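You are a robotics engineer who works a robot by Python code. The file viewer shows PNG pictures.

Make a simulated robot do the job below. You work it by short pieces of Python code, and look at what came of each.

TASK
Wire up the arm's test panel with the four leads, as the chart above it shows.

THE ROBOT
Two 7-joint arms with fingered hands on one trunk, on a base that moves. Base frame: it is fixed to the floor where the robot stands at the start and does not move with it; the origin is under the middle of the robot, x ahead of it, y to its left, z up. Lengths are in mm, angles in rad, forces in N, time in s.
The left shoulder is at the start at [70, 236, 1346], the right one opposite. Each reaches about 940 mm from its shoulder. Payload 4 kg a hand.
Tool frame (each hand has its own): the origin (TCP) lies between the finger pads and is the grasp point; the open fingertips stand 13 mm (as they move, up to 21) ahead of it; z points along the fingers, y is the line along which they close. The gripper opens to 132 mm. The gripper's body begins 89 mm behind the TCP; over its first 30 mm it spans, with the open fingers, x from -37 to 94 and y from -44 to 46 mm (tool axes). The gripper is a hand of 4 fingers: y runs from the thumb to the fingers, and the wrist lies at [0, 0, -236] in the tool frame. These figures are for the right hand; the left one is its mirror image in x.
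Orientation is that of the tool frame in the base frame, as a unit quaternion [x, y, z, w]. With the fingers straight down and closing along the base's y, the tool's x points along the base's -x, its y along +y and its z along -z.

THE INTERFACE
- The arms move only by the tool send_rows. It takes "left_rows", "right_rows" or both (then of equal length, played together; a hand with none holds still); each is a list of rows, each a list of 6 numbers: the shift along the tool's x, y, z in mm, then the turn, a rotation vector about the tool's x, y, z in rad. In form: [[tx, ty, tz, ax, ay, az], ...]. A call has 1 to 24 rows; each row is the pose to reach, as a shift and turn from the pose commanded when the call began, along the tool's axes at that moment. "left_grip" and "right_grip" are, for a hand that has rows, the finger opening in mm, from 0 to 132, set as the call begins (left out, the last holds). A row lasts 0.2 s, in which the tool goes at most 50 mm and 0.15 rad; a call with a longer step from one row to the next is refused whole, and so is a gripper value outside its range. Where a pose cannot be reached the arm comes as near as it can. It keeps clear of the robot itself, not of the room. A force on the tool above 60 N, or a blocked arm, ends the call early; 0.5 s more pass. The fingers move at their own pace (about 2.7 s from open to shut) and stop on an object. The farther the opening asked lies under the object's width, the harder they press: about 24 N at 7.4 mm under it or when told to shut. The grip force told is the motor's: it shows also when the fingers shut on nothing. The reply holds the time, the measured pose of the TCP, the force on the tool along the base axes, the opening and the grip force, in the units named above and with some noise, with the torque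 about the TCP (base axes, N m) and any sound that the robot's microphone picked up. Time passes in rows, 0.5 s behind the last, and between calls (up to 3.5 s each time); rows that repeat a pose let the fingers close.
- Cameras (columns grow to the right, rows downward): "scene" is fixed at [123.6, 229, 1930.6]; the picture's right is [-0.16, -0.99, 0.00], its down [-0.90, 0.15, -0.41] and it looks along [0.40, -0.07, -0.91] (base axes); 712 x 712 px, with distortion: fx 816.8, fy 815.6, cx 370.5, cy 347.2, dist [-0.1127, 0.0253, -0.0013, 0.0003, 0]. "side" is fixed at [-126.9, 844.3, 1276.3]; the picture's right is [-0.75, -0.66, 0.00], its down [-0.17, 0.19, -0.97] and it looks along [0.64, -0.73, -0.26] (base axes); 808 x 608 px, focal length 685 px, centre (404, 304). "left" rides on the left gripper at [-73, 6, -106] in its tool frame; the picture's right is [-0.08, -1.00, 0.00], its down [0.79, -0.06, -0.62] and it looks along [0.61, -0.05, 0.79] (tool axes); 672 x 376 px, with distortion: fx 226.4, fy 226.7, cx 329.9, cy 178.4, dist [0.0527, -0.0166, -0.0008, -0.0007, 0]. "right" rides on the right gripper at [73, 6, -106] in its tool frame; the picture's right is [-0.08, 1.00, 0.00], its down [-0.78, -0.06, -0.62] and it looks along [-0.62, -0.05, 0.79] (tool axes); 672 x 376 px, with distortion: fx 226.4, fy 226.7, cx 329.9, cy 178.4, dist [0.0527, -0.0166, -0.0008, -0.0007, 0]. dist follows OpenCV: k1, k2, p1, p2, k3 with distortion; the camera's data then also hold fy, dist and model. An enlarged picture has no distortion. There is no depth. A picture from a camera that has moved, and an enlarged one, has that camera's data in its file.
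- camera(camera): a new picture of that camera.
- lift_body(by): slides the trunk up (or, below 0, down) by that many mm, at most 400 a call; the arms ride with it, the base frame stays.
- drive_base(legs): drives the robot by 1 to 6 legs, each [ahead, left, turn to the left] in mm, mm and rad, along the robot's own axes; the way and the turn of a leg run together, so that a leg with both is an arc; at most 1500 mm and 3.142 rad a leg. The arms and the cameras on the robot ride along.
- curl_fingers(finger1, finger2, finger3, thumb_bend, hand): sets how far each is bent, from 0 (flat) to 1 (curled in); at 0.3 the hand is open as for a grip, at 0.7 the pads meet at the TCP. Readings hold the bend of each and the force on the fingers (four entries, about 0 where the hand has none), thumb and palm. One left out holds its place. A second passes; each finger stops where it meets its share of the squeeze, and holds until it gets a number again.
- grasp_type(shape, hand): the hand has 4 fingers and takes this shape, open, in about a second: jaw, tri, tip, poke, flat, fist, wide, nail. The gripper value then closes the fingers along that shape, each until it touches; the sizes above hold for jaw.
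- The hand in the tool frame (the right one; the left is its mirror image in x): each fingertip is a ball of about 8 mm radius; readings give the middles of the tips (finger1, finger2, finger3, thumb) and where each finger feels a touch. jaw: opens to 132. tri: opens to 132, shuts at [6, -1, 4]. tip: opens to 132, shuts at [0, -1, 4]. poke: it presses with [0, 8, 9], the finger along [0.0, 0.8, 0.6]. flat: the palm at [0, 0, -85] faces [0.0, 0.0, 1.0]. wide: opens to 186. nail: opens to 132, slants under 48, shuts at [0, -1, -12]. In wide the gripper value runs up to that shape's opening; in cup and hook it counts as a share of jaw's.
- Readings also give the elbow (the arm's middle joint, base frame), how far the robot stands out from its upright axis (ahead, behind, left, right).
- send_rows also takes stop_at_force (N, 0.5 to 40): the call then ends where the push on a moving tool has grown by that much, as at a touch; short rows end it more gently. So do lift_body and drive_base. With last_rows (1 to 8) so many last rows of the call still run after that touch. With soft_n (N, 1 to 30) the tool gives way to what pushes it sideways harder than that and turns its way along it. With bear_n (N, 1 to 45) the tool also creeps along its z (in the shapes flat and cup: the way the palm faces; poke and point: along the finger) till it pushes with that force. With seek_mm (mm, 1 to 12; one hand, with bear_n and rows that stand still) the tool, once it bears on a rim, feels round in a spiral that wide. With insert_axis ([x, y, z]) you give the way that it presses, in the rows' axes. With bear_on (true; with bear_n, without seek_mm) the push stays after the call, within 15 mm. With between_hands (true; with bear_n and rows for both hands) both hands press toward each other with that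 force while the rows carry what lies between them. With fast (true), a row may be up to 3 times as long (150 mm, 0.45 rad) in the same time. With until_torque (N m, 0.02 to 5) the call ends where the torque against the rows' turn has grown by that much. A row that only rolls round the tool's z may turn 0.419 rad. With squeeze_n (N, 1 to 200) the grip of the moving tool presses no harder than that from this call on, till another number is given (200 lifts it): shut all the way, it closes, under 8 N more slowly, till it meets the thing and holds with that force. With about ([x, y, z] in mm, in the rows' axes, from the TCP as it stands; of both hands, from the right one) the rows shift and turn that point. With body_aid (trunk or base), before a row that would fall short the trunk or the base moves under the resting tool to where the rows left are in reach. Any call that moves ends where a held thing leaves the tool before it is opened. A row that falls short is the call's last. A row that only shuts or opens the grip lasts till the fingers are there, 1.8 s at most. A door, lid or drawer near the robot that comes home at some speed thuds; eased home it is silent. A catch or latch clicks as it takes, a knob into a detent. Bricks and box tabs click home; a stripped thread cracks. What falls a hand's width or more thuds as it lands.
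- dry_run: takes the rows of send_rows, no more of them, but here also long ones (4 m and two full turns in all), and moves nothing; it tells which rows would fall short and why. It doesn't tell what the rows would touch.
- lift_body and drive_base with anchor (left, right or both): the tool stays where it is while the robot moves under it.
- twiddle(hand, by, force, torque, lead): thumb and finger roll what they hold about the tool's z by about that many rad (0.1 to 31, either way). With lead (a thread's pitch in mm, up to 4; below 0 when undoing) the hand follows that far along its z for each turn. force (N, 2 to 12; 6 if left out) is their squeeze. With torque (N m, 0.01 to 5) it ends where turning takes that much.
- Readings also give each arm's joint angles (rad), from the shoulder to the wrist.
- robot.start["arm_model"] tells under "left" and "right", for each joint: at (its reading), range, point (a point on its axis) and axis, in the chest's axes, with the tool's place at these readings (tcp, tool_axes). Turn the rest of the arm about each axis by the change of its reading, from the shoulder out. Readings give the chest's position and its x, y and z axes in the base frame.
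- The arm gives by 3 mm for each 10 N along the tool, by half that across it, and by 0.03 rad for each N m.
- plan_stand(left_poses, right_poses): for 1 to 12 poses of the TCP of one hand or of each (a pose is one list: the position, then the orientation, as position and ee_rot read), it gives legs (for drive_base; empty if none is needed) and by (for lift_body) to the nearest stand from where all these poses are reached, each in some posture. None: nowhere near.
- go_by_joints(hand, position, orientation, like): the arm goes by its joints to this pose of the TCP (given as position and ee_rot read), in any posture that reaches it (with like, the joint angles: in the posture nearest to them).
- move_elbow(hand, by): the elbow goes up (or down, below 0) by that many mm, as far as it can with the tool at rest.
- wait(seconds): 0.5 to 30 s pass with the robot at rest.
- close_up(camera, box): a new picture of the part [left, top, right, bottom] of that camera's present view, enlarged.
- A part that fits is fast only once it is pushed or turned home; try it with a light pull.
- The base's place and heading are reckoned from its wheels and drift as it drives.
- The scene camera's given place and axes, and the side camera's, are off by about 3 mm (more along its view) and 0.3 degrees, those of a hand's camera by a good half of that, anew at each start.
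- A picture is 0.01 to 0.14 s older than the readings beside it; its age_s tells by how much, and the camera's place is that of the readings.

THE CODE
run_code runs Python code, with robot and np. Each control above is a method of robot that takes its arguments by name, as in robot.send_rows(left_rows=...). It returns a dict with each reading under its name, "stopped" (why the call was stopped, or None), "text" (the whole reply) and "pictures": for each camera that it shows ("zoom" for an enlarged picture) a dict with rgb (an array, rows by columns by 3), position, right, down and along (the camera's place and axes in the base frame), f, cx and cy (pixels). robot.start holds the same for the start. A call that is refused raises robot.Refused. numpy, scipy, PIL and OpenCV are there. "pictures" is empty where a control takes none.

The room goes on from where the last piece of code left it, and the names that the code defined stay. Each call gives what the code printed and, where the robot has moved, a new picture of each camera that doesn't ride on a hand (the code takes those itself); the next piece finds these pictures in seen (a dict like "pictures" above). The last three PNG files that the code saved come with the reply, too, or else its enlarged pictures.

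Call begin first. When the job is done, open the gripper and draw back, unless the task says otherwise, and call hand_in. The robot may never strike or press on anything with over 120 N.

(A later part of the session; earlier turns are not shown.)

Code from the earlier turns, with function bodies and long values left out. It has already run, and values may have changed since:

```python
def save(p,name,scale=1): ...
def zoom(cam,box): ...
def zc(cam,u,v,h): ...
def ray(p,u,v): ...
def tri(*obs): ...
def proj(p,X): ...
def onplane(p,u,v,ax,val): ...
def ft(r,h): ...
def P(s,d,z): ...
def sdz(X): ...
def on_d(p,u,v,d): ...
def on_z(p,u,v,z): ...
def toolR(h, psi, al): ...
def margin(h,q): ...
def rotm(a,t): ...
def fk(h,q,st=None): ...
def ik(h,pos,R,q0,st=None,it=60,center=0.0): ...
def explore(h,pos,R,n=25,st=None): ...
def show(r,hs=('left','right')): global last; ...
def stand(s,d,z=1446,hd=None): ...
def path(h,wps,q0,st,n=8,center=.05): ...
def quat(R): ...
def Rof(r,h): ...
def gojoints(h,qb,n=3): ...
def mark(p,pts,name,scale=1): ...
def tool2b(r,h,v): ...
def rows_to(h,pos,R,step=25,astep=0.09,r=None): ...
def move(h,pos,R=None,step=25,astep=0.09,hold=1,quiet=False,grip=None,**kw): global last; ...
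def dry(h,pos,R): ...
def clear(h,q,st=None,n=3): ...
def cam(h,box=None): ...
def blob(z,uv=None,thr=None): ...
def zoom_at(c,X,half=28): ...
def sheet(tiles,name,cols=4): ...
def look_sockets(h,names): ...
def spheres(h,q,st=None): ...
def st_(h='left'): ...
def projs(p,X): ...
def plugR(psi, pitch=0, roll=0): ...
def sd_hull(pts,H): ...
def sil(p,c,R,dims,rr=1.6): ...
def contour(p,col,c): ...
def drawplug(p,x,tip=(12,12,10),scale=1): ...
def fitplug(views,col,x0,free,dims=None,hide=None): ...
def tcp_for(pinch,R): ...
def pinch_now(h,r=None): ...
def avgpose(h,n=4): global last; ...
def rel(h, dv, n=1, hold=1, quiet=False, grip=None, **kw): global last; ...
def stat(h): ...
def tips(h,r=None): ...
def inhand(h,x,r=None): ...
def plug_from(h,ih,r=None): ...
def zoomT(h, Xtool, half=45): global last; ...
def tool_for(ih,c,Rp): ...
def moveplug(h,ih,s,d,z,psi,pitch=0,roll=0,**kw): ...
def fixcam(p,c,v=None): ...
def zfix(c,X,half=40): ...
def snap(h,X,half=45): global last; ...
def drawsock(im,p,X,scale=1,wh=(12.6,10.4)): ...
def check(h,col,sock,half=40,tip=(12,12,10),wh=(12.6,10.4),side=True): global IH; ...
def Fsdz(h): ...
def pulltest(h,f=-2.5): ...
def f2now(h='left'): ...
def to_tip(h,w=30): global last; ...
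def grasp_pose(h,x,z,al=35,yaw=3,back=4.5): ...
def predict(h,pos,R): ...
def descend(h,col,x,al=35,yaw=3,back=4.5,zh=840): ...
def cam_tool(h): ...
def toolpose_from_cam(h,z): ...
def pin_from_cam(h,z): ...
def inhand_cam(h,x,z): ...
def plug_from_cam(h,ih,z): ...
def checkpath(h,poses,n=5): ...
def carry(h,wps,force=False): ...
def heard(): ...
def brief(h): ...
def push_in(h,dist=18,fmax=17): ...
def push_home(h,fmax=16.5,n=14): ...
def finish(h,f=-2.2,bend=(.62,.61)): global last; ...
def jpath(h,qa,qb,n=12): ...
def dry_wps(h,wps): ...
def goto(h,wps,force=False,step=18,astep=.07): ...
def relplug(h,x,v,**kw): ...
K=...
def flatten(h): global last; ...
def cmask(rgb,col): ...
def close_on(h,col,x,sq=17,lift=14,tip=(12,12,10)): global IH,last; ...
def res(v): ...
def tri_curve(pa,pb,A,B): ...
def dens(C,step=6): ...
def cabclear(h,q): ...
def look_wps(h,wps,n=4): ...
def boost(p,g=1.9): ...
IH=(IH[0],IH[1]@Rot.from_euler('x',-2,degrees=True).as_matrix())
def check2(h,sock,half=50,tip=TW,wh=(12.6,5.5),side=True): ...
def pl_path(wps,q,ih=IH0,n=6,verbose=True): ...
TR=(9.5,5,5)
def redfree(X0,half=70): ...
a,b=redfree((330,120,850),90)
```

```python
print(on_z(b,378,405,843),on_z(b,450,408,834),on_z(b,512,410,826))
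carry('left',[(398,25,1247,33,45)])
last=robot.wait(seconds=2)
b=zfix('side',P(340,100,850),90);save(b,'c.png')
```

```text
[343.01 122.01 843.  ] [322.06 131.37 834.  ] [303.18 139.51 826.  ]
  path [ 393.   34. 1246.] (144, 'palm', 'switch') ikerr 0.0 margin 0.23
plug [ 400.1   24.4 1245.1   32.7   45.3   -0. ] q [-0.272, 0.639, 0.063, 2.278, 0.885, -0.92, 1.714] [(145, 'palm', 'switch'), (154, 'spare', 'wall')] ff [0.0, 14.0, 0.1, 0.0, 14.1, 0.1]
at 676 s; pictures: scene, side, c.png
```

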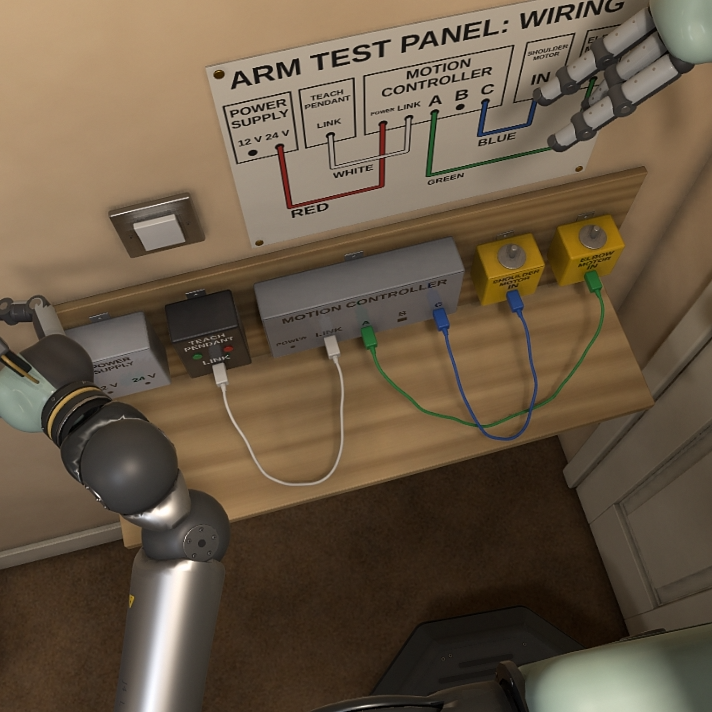

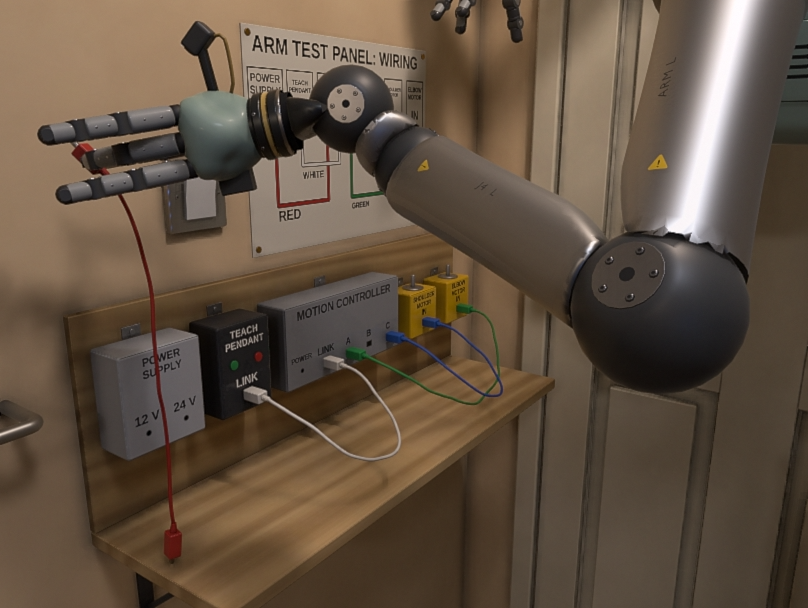

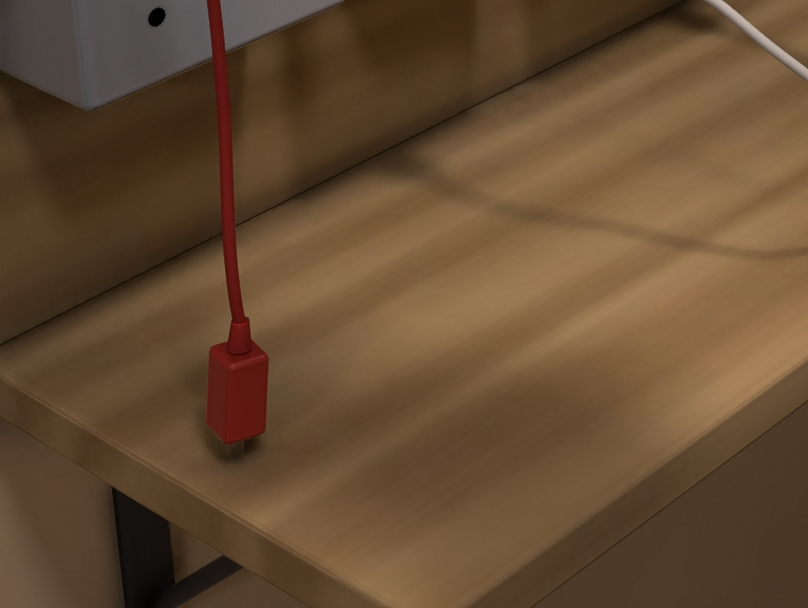

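```python
print(on_z(b,235,460,822))
pl_path([tuple(plug_from('left',IH)),(365,38,1232,30,45),(325,48,1200,25,40),(250,50,1150,12,25),(170,55,1085,3,12),(110,60,1020,0,0),(107,60,965,0)],np.array(last['left_joint angles']),IH)
carry('left',[(365,38,1232,30,45),(322,48,1198,25,40)])
last=robot.wait(seconds=1)
b=zfix('side',P(340,100,850),90);save(b,'c.png')
```

```text
[381.47  66.09 822.  ]
[ 399.94   24.08 1245.12   32.74   45.3    -0.14] [-0.26  0.6   0.09  2.26  0.83 -0.91  1.72] err 0.0 margin 0.25 (140, 'palm', 'switch')
[ 365.   38. 1232.   30.   45.    0.] [-0.29  0.53  0.03  2.32  0.88 -0.85  1.62] err 0.0 margin 0.19 (141, 'palm', 'switch')
[ 325.   48. 1200.   25.   40.    0.] [-0.35  0.51 -0.01  2.37  0.82 -0.89  1.66] err 0.0 margin 0.15 (148, 'palm', 'switch')
[ 250.   50. 1150.   12.   25.    0.] [-0.4   0.61  0.13  2.4   0.03 -1.12  2.31] err 0.0 margin 0.11 (126, 'spare', 'PS')
[ 170.   55. 1085.    3.   12.    0.] [-0.2   0.23  0.22  2.31 -0.67 -1.28  2.42] err 0.0 margin 0.12 (81, 'spare', 'PS')
[ 110.   60. 1020.    0.    0.    0.] [-0.12  0.15  0.06  2.15 -0.58 -1.43  2.31] err 0.0 margin 0.23 (46, 'spare', 'TP')
[107.  60. 965.   0.   0.   0.] [-0.16  0.35 -0.16  2.05 -0.24 -1.26  2.26] err 0.0 margin 0.38 (40, 'spare', 'plugTP')
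  path [ 361.   48. 1231.] (146, 'palm', 'switch') ikerr 0.0 margin 0.17
  path [ 318.   58. 1198.] (153, 'palm', 'switch') ikerr 0.0 margin 0.13
plug [ 364.9   39.2 1232.6   30.3   45.    -0.2] q [-0.302, 0.597, -0.019, 2.339, 0.967, -0.864, 1.627] [(152, 'palm', 'switch'), (164, 'spare', 'wall')] ff [0.0, 14.0, 0.0, 0.1, 14.0, 0.0]
plug [ 321.8   48.3 1197.4   25.3   39.6    0.1] q [-0.344, 0.571, -0.073, 2.379, 0.923, -0.901, 1.63] [(160, 'palm', 'switch'), (164, 'spare', 'wall')] ff [0.0, 14.0, 0.0, 0.0, 14.0, 0.0]
at 680 s; pictures: scene, side, c.png
```

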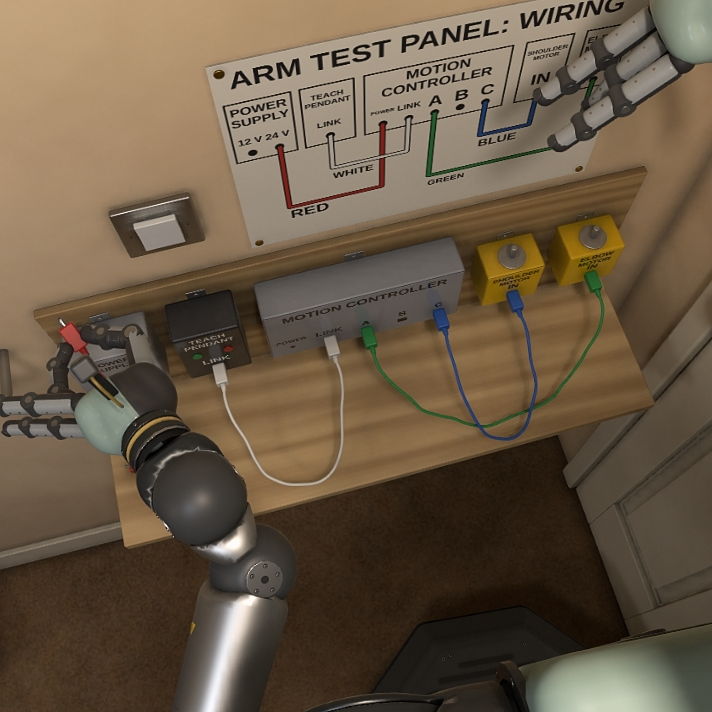

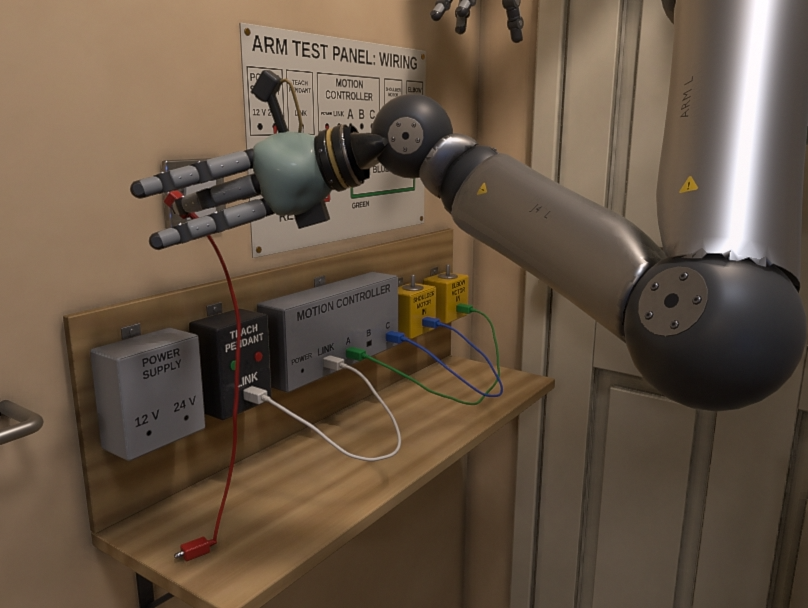

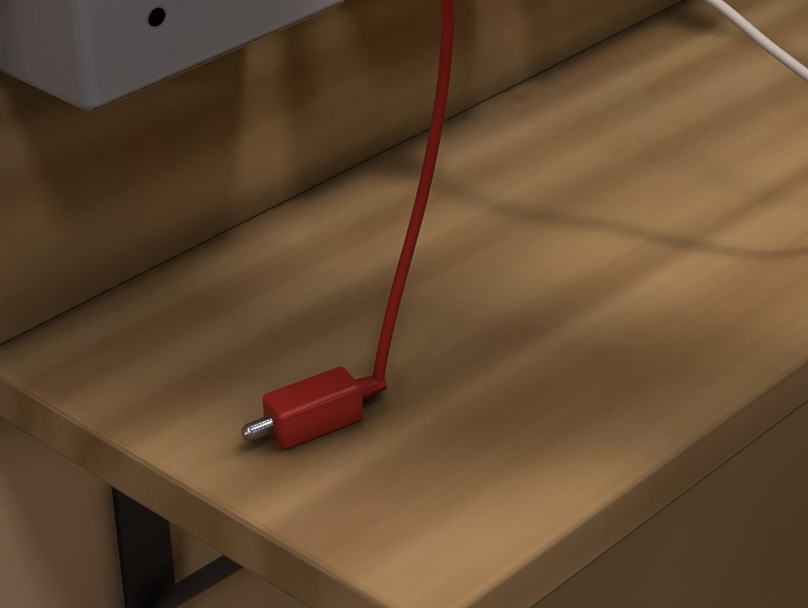

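```python
carry('left',[(245,46,1172,14,28),(165,50,1125,4,15),(108,55,1060,0,4),(104,58,1000,0,0)])
b=zfix('side',P(250,100,900),130);save(b,'c.png')
```

```text
path [ 243.   56. 1174.] (139, 'spare', 'switch') ikerr 0.0 margin 0.08
  path [ 165.   60. 1130.] (104, 'spare', 'switch') ikerr 0.0 margin 0.12
  path [ 109.   63. 1066.] (66, 'spare', 'TP') ikerr 0.0 margin 0.25
  path [ 105.   66. 1007.] (47, 'spare', 'TP') ikerr 0.0 margin 0.38
plug [ 243.7   46.7 1173.6   13.4   28.2    0.3] q [-0.328, 0.637, -0.082, 2.435, 0.576, -1.145, 1.881] [(138, 'spare', 'switch'), (157, 'palm', 'switch')] ff [0.0, 13.9, 0.0, 0.0, 13.9, 0.0]
plug [ 165.    49.6 1123.8    4.2   15.1   -0.2] q [-0.202, 0.147, 0.14, 2.391, -0.206, -1.349, 1.972] [(103, 'spare', 'switch'), (125, 'cam', 'switch')] ff [0.0, 13.9, 0.0, 0.0, 13.9, 0.0]
plug [ 109.3   53.7 1059.9   -0.     3.9   -0.1] q [-0.141, 0.168, -0.021, 2.257, -0.195, -1.457, 2.007] [(65, 'spare', 'TP'), (109, 'cam', 'switch')] ff [0.0, 13.9, 0.1, 0.1, 14.0, 0.1]
plug [103.6  57.5 999.8   0.2   0.    0.5] q [-0.157, 0.248, -0.11, 2.135, -0.14, -1.381, 2.066] [(47, 'spare', 'TP'), (99, 'palm', 'MC')] ff [0.0, 13.9, 0.1, 0.1, 13.9, 0.0]
at 688 s; pictures: scene, side, c.png
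```

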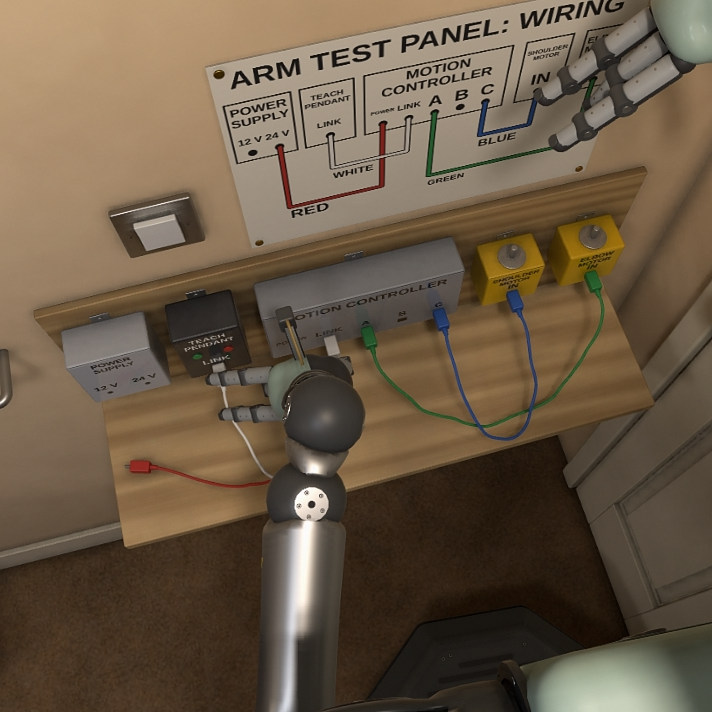

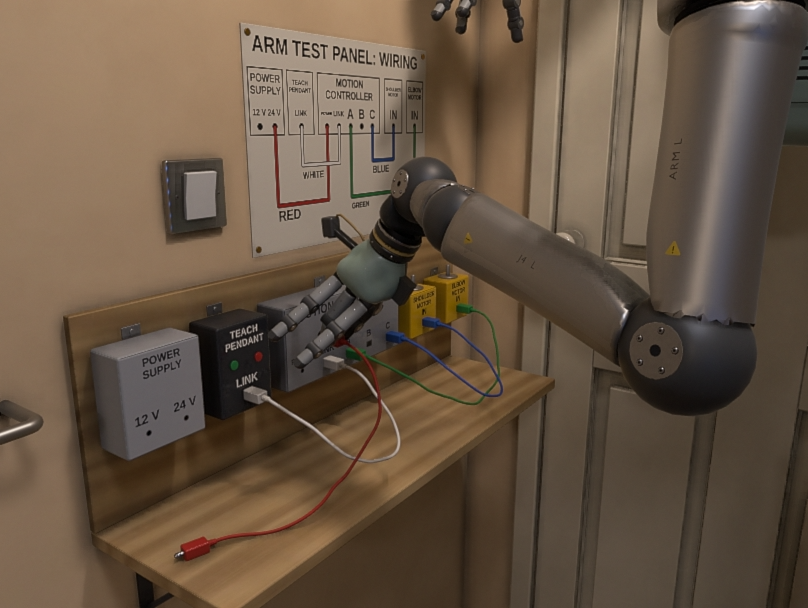

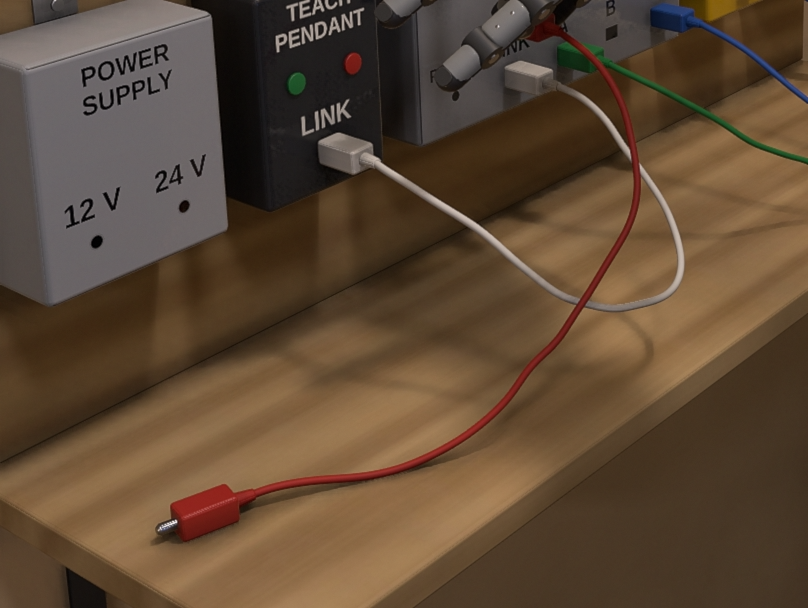

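```python
carry('left',[(107,48,960,0,0,1.5),(107.2,40,945.7,0,0,1.5)])
z,x2=check('left','red',K('POWER'),50,tip=TR,wh=(6,6));stat('left')
```

```text
path [108.  56. 967.] (37, 'spare', 'plugTP') ikerr 0.0 margin 0.49
  path [108.  48. 953.] (20, 'spare', 'plugTP') ikerr 0.0 margin 0.55
plug [107.7  48.2 960.5  -0.2   0.    1.4] q [-0.145, 0.323, -0.188, 2.023, -0.07, -1.267, 2.087] [(36, 'spare', 'TP'), (65, 'cam', 'MC')] ff [0.1, 13.8, 0.0, 0.0, 13.9, 0.0]
plug [107.4  42.  944.7  -0.2   0.    1.1] q [-0.127, 0.323, -0.206, 1.965, -0.051, -1.229, 2.084] [(19, 'spare', 'plugTP'), (48, 'cam', 'MC')] ff [0.1, 13.8, 0.0, 0.0, 13.9, 0.0]
pred [107.39  41.91 944.6   -0.21   0.01   1.11] 
fit  [106.98  41.07 944.6   -0.55   0.01   1.11] 0.1 0.97
pinch [107.4  47.5 948.1] F(s,d,z) [0.7 0.7 0.5] w 107.9 g 13.9 ff [0.0, 13.8, 0.1, 0.1, 14.0, 0.0]  
   >> left_touch: [-, [0.0, 7.4, 3.9], -, [-0.4, -8.9, 3.4]]
at 691 s; pictures: scene, side, a.png, c.png, b.png
```

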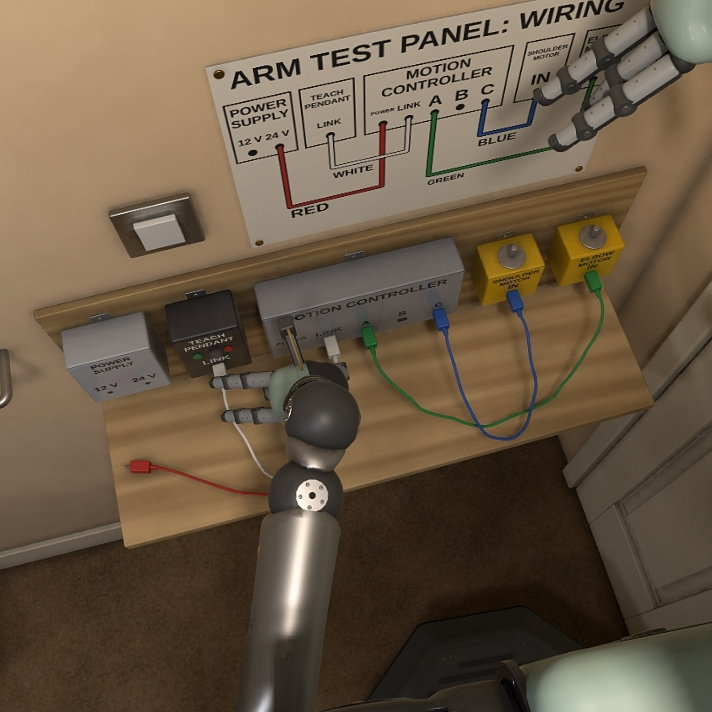

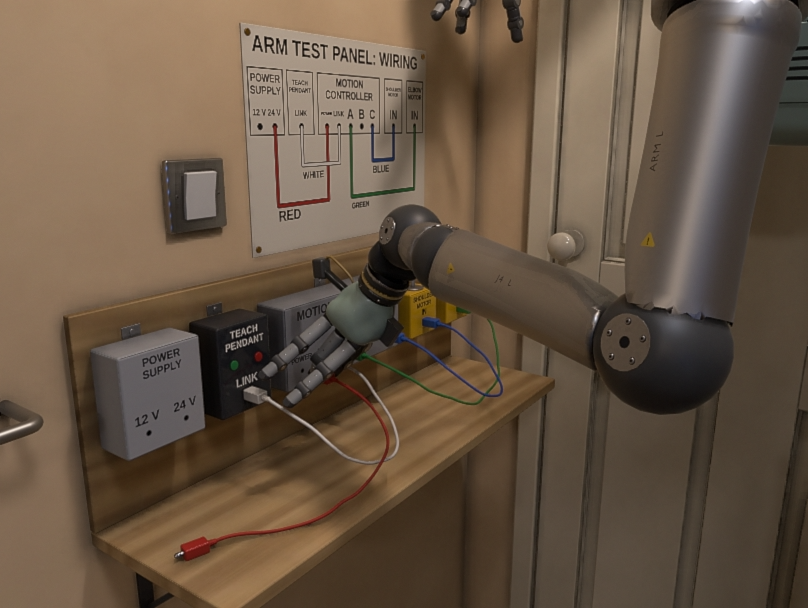

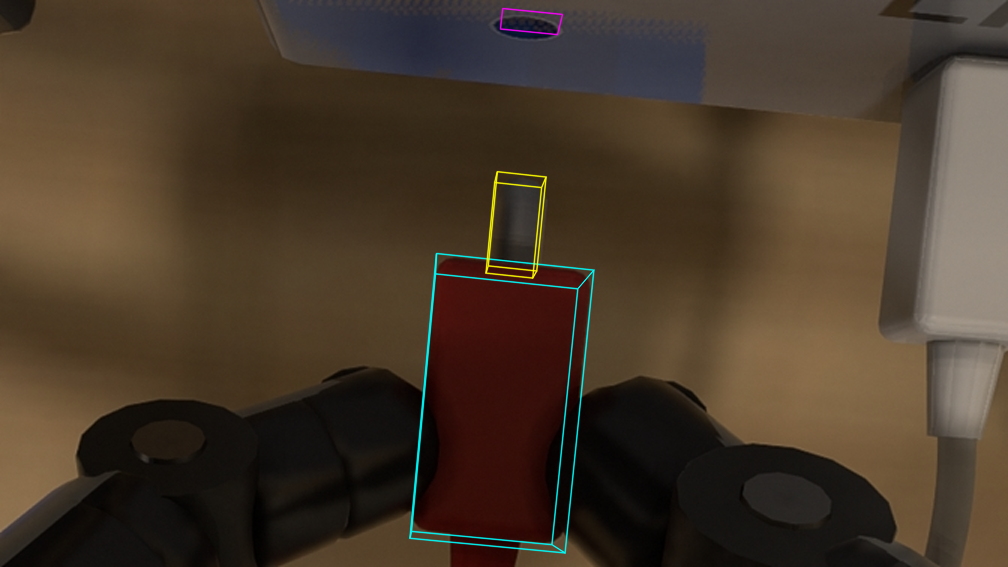

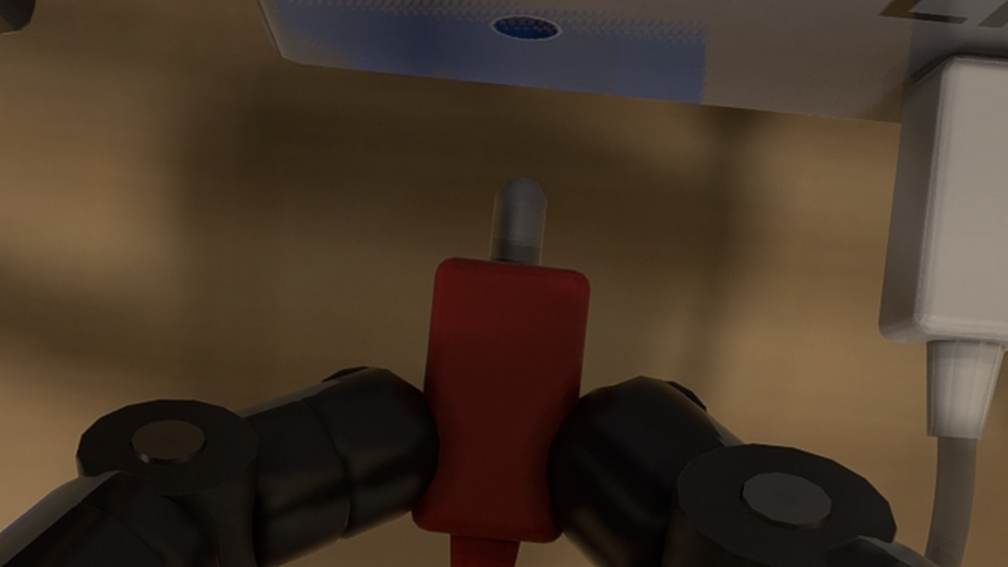

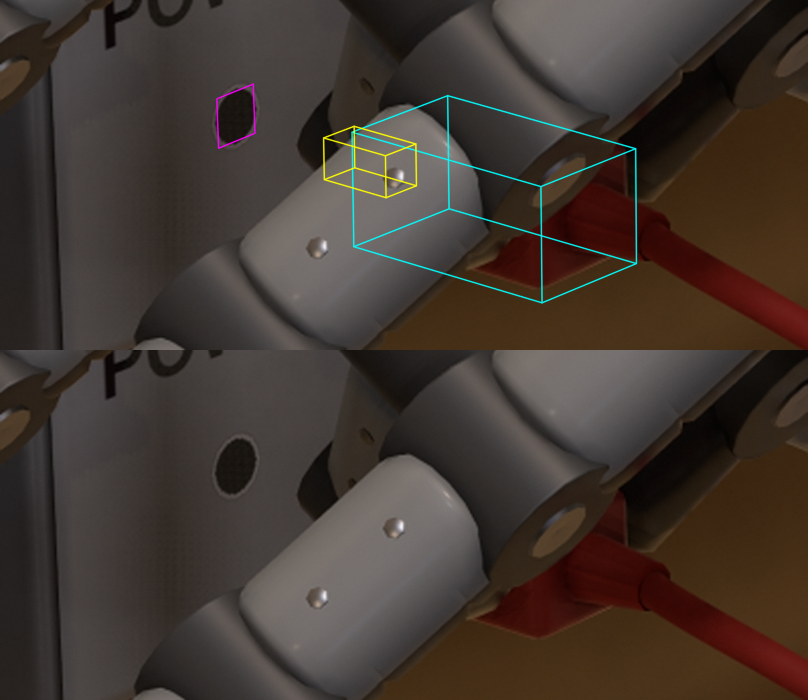

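```python
rel('left',(0.5,-10.5,0),n=3,hold=3)
z,x2=check('left','red',K('POWER'),50,tip=TR,wh=(6,6))
save(zfix('scene',P(190,20,965),50),'c.png')
```

```text
pinch [107.9  35.5 948. ] F(s,d,z) [ 0.2  0.7 -0.4] w 107.9 g 13.5 ff [0.0, 13.8, 0.1, 0.1, 13.9, 0.0]  
   >> left_touch: [-, [-0.1, 8.2, 3.5], -, [0.2, -8.0, 3.3]]
pred [107.88  29.88 944.5   -0.21   0.01   1.11] 
fit  [107.15  29.97 944.5   -0.3    0.01   1.11] 0.05 0.95
at 693 s; pictures: scene, side, a.png, b.png, c.png
```

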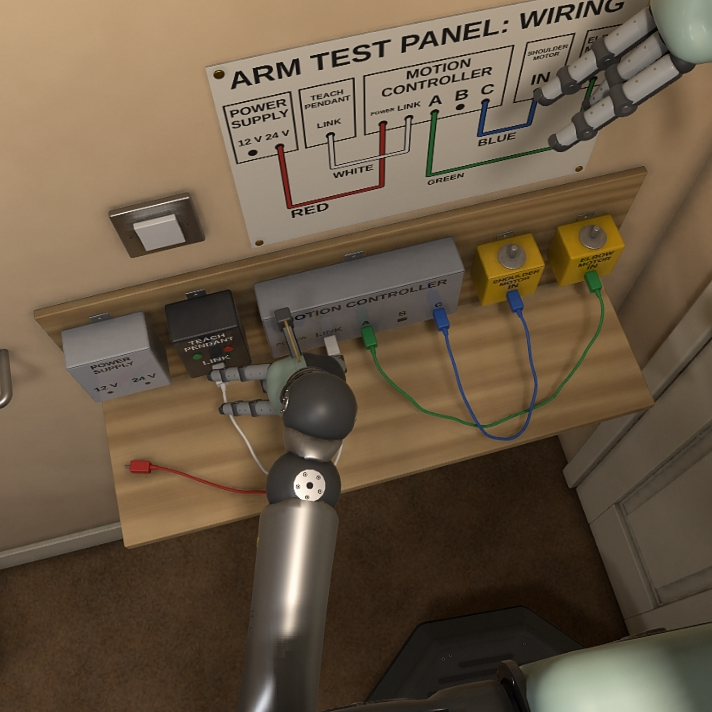

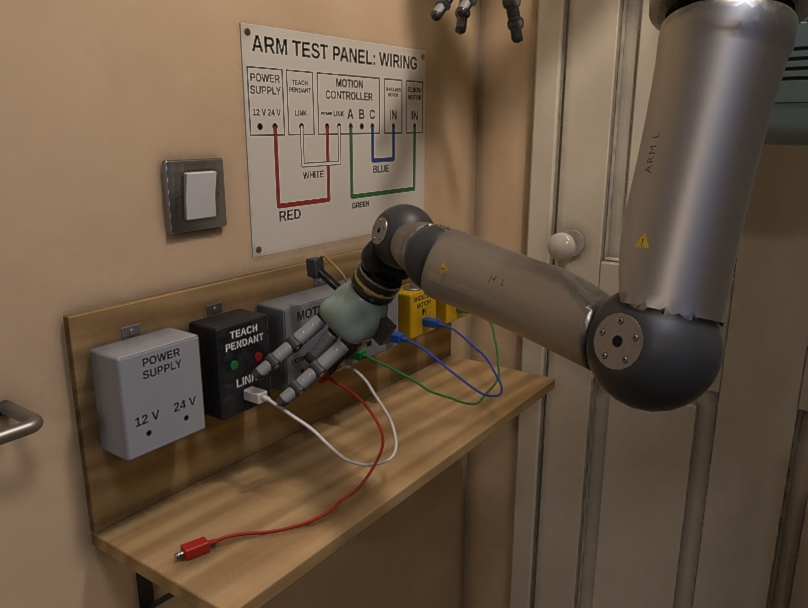

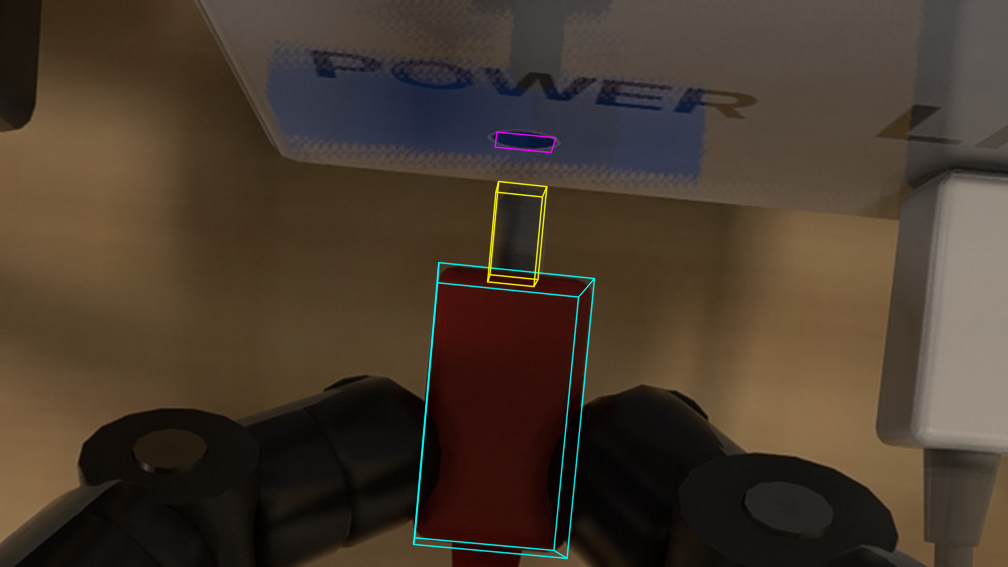

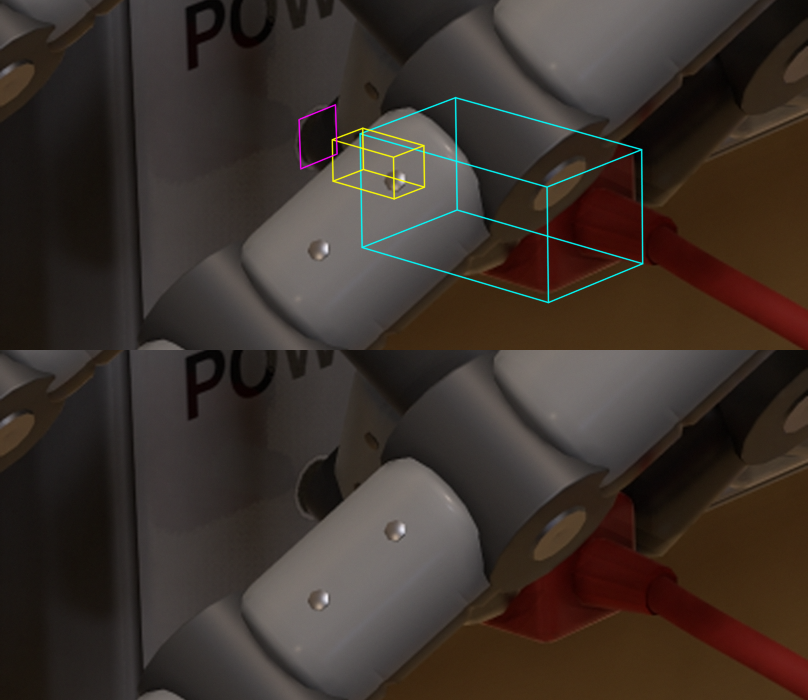

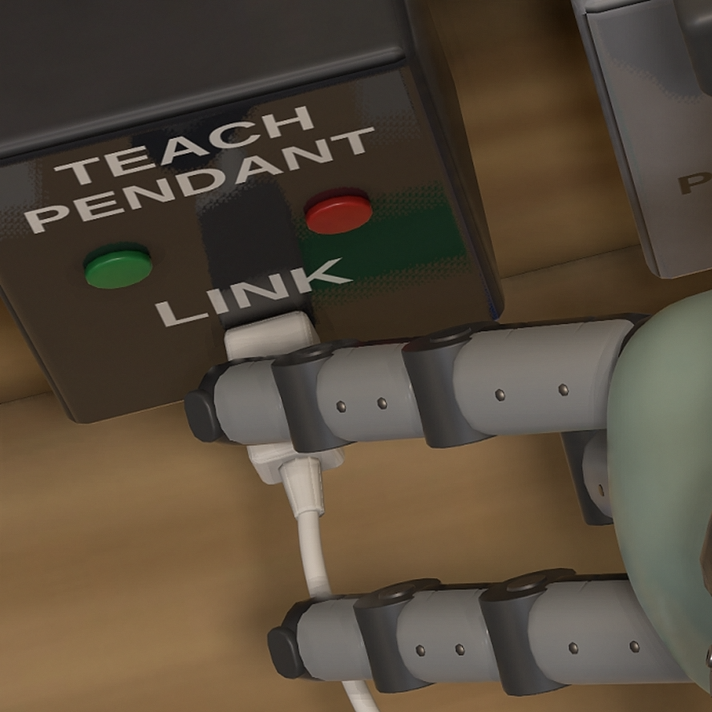

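```python
rel('left',(0.25,0,0.3),n=1,hold=1,quiet=True)
push_in('left',15)
z,x2=check('left','red',K('POWER'),50,tip=TR,wh=(6,6),side=False);save(boost(z,1.8),'c.png',1.5)
```

```text
plug [107.6  21.2 945.7] F [ 1.9  1.6 -0.3] ff [0.0, 15.1, 0.0, 0.1, 14.2] [] STOP
pred [107.65  21.17 945.68  -0.09  -0.1    1.08] 
fit  [107.14  20.91 945.68   0.07  -0.1    1.08] 0.1 0.95
at 697 s; pictures: scene, side, a.png, c.png
```

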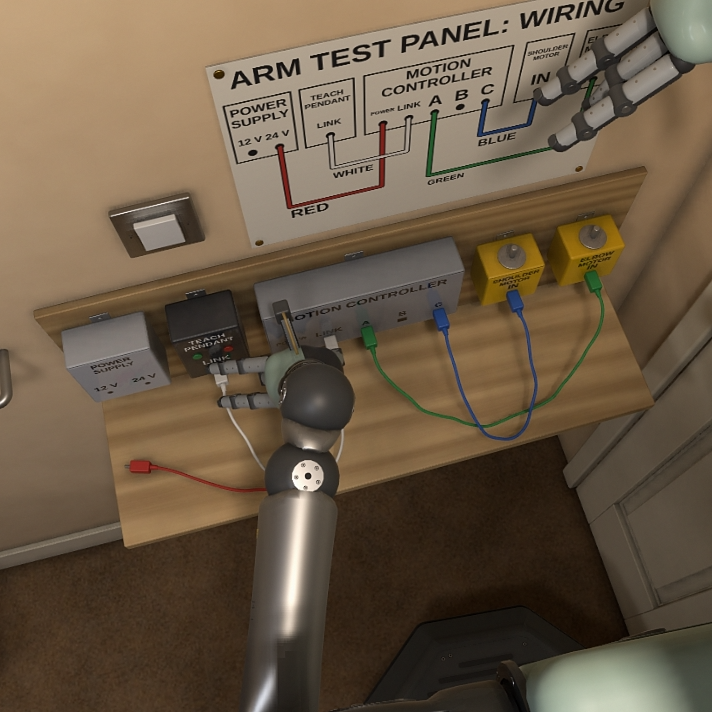

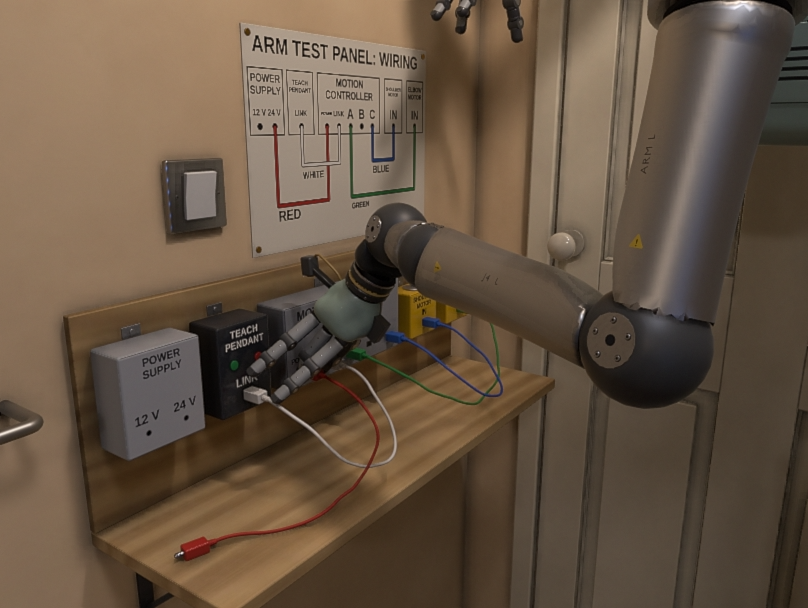

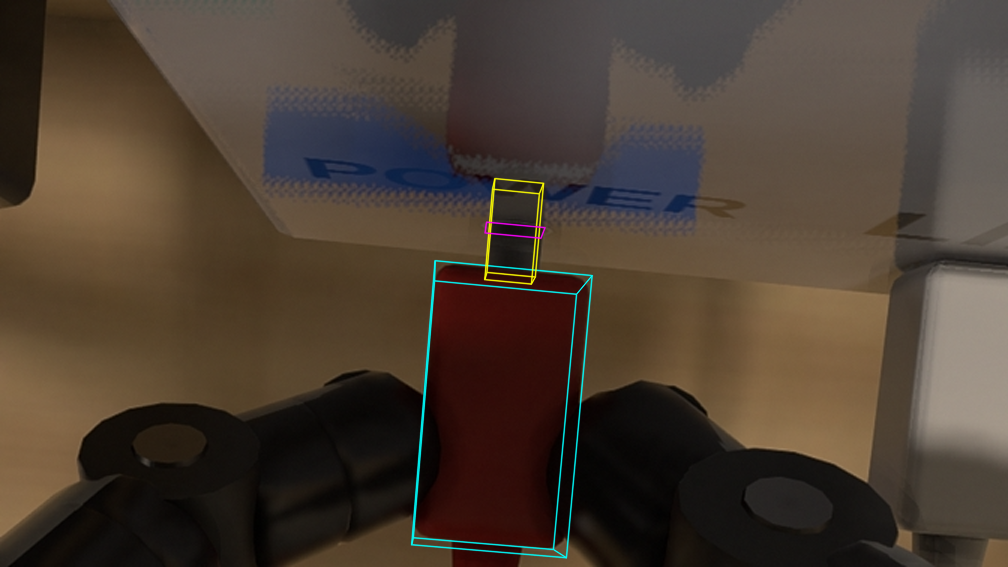

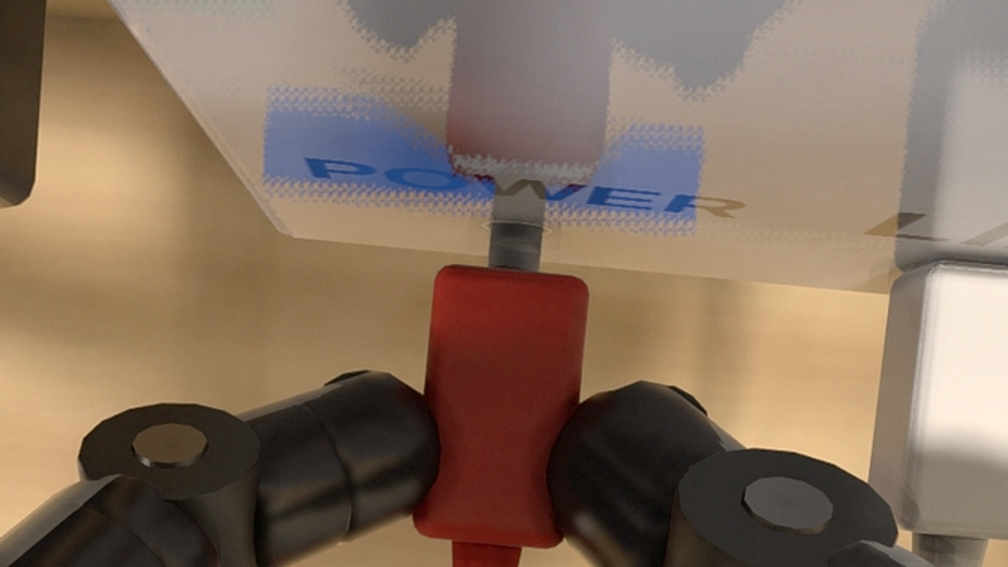

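```python
def push_home2(h,fmax=16.5,n=14):
    snapd=False
    for i in range(n):
        rel(h,(0,-1,0),n=1,hold=2,quiet=True);brief(h);snapd|=bool(heard())
        F=Fsdz(h);ff=last[h+'_finger forces']
        if ff[0]>.5 or ff[2]>2: print('spare finger touches');break
        if F[1]>fmax or last['stopped'] or np.hypot(F[0],F[2])>8 or (snapd and not heard() and F[1]>9):break
    return snapd
ok=push_home2('left');print(ok)
z,x2=check('left','red',K('POWER'),50,tip=TR,wh=(6,6),side=False);save(boost(z,1.8),'a.png',1.5)
save(zfix('scene',P(190,20,965),50),'c.png');save(zfix('side',P(200,20,965),50),'b.png')
```

```text
plug [108.   21.  945.8] F [-0.5  2.2 -0.6] ff [0.0, 14.8, 0.0, 0.0, 14.8] [] 
  plug [108.   20.7 945.3] F [1.  5.2 0.9] ff [0.0, 15.1, 0.1, 0.0, 15.1] [] 
  plug [107.4  21.  945.9] F [1.2 7.8 1.3] ff [0.0, 15.3, 0.1, 0.0, 15.0] [] 
  plug [107.8  20.5 945.4] F [0.5 9.  1.8] ff [0.1, 15.9, 0.0, 0.0, 15.2] [] 
  plug [107.9  20.  945.6] F [0.7 8.7 1.5] ff [0.0, 15.8, 0.0, 0.1, 15.6] [] 
  plug [108.4  18.8 945.3] F [-0.9 10.6  1.4] ff [0.0, 16.2, 0.0, 0.0, 16.0] [] 
  plug [107.5  16.8 944.5] F [1.1 9.8 1.1] ff [0.0, 16.3, 0.1, 0.0, 15.9] [] 
  plug [107.7  16.4 946.6] F [-0.   8.9  1.7] ff [0.0, 16.1, 0.0, 0.1, 16.1] ['heard: snap'] 
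  plug [106.6  15.4 945. ] F [1.1 9.4 1.7] ff [0.0, 16.1, 0.0, 0.1, 16.0] [] 
True
pred [106.6   15.35 944.98  -0.2   -0.1    1.11] 
fit  [107.93  15.76 944.98  -0.45  -0.1    1.11] 0.07 0.95
at 704 s; pictures: scene, side, a.png, c.png, b.png
```

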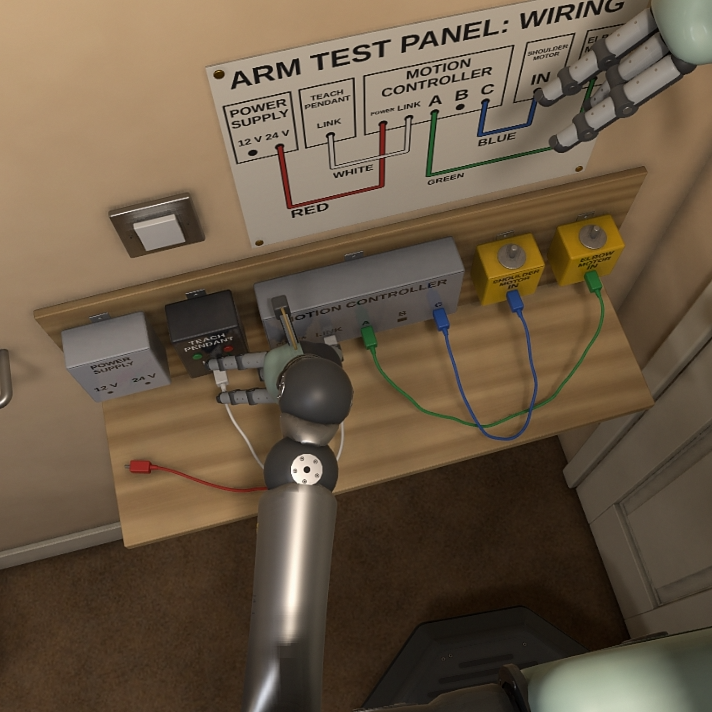

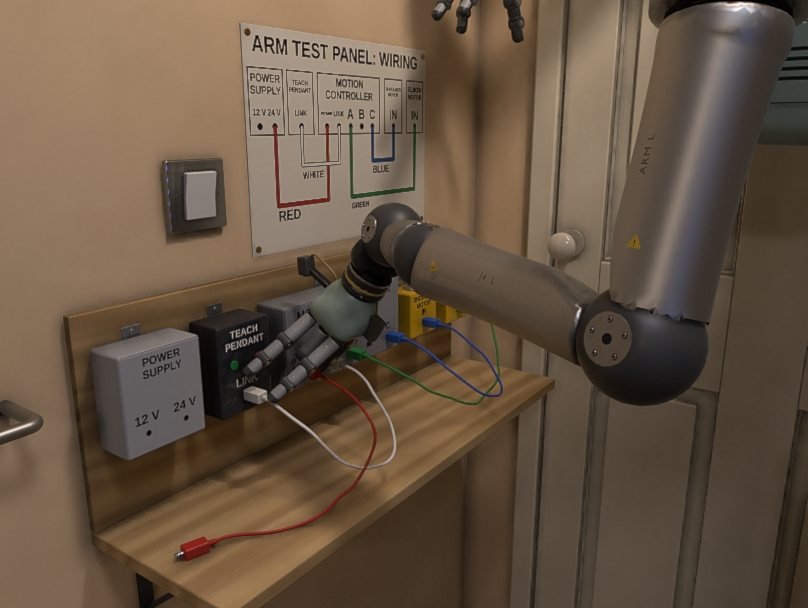

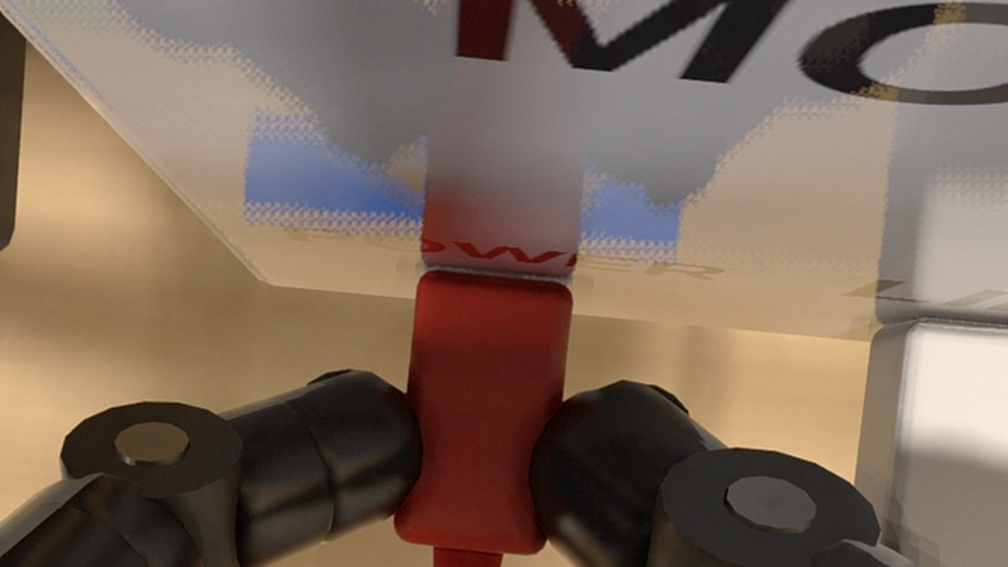

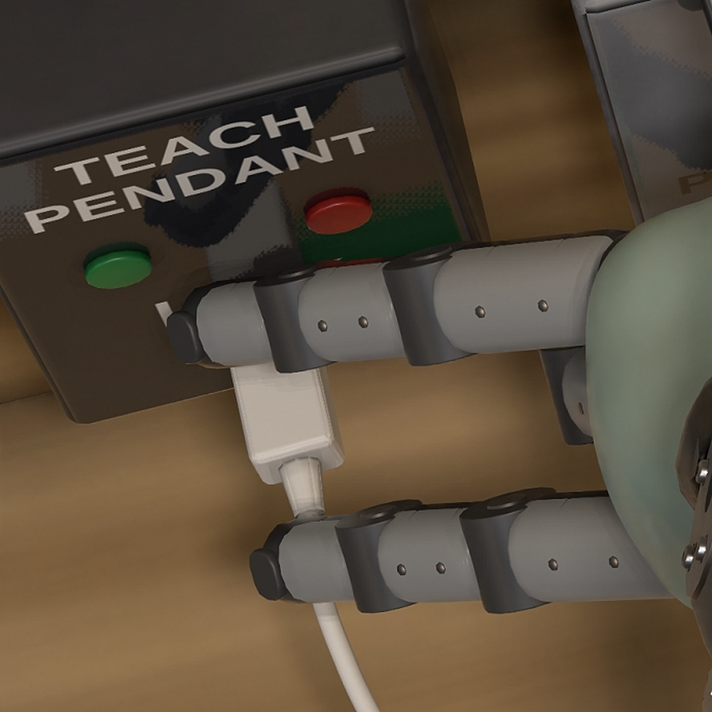

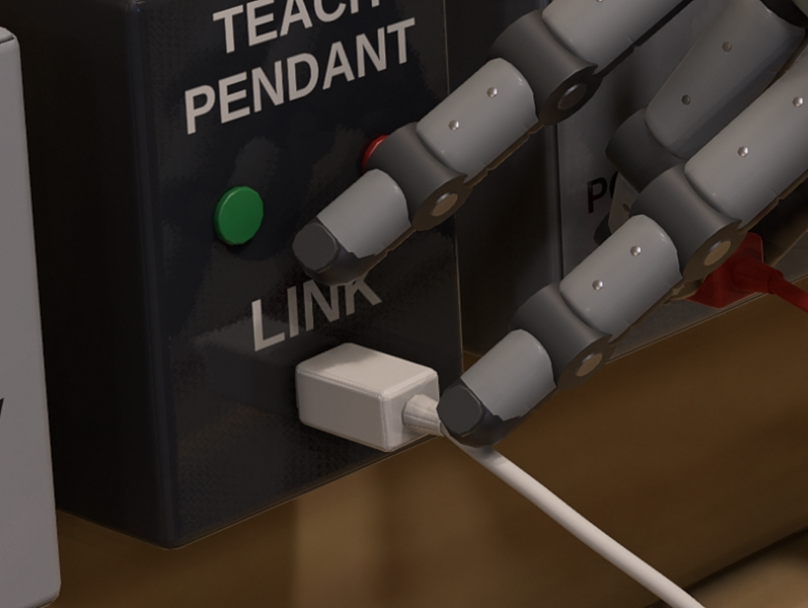

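```python
finish('left',bend=(.62,.625))
zs1=zfix('scene',P(355,75,828),30);zs2=zfix('side',P(355,75,828),30)
for roll in(0,90):
    xr,e,fr=fitplug([zs1,zs2],'red',np.array([355,75,828.3+(roll>0),75,0,roll]),[0,1,3]);print(xr,e,fr)
    save(np.hstack([drawplug(zs1,xr,TR)[100:600,100:600],drawplug(zs2,xr,TR)[50:550,150:650]]),'a.png' if roll==0 else 'b.png')
save(zfix('side',P(220,100,890),130),'c.png')
```

```text
plug [106.4  15.  945. ] F [ 1.3 12.   1.9] ff [0.0, 16.4, 0.0, 0.0, 16.2] [] 
  plug [106.3  15.4 945. ] F [0.9 5.9 1.5] ff [0.0, 16.3, 0.0, 0.1, 15.9] [] 
  plug [106.4  15.6 945. ] F [-0.1  4.6  1.5] ff [0.0, 15.8, 0.1, 0.1, 15.8] [] 
  plug [107.4  15.9 944.2] F [-2.2 -1.2  2.5] ff [0.0, 14.4, 0.0, 0.0, 15.8] [] 
  plug [107.4  16.3 943.8] F [-0.6 -2.8  1.3] ff [0.1, 14.4, 0.0, 0.0, 15.3] [] 
  plug [107.5  16.  944. ] F [-0.8  0.8  1.5] ff [0.1, 14.5, 0.0, 0.0, 15.6] [] 
pinch [107.   20.8 948.2] F(s,d,z) [ 0.5 -0.7 -0.8] w 116.0 g 0.1 ff [0.1, 0.1, 0.0, 0.0, 0.0, 0.0]  
pinch [107.7  35.5 978.6] F(s,d,z) [-0.3  0.  -0.1] w 115.9 g 0.1 ff [0.0, 0.0, 0.0, 0.1, 0.1, 0.0]  
pinch [107.1  59.9 988.3] F(s,d,z) [-0.1 -0.2 -0.3] w 115.9 g 0.0 ff [0.1, 0.0, 0.0, 0.0, 0.0, 0.0]  
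[352.35  72.02 828.3   73.48   0.     0.    28.3   15.7   13.6 ] 0.15 0.77
[352.94  72.8  829.3   73.43   0.    90.    28.3   15.7   13.6 ] 0.72 0.38
at 713 s; pictures: scene, side, a.png, b.png, c.png
```

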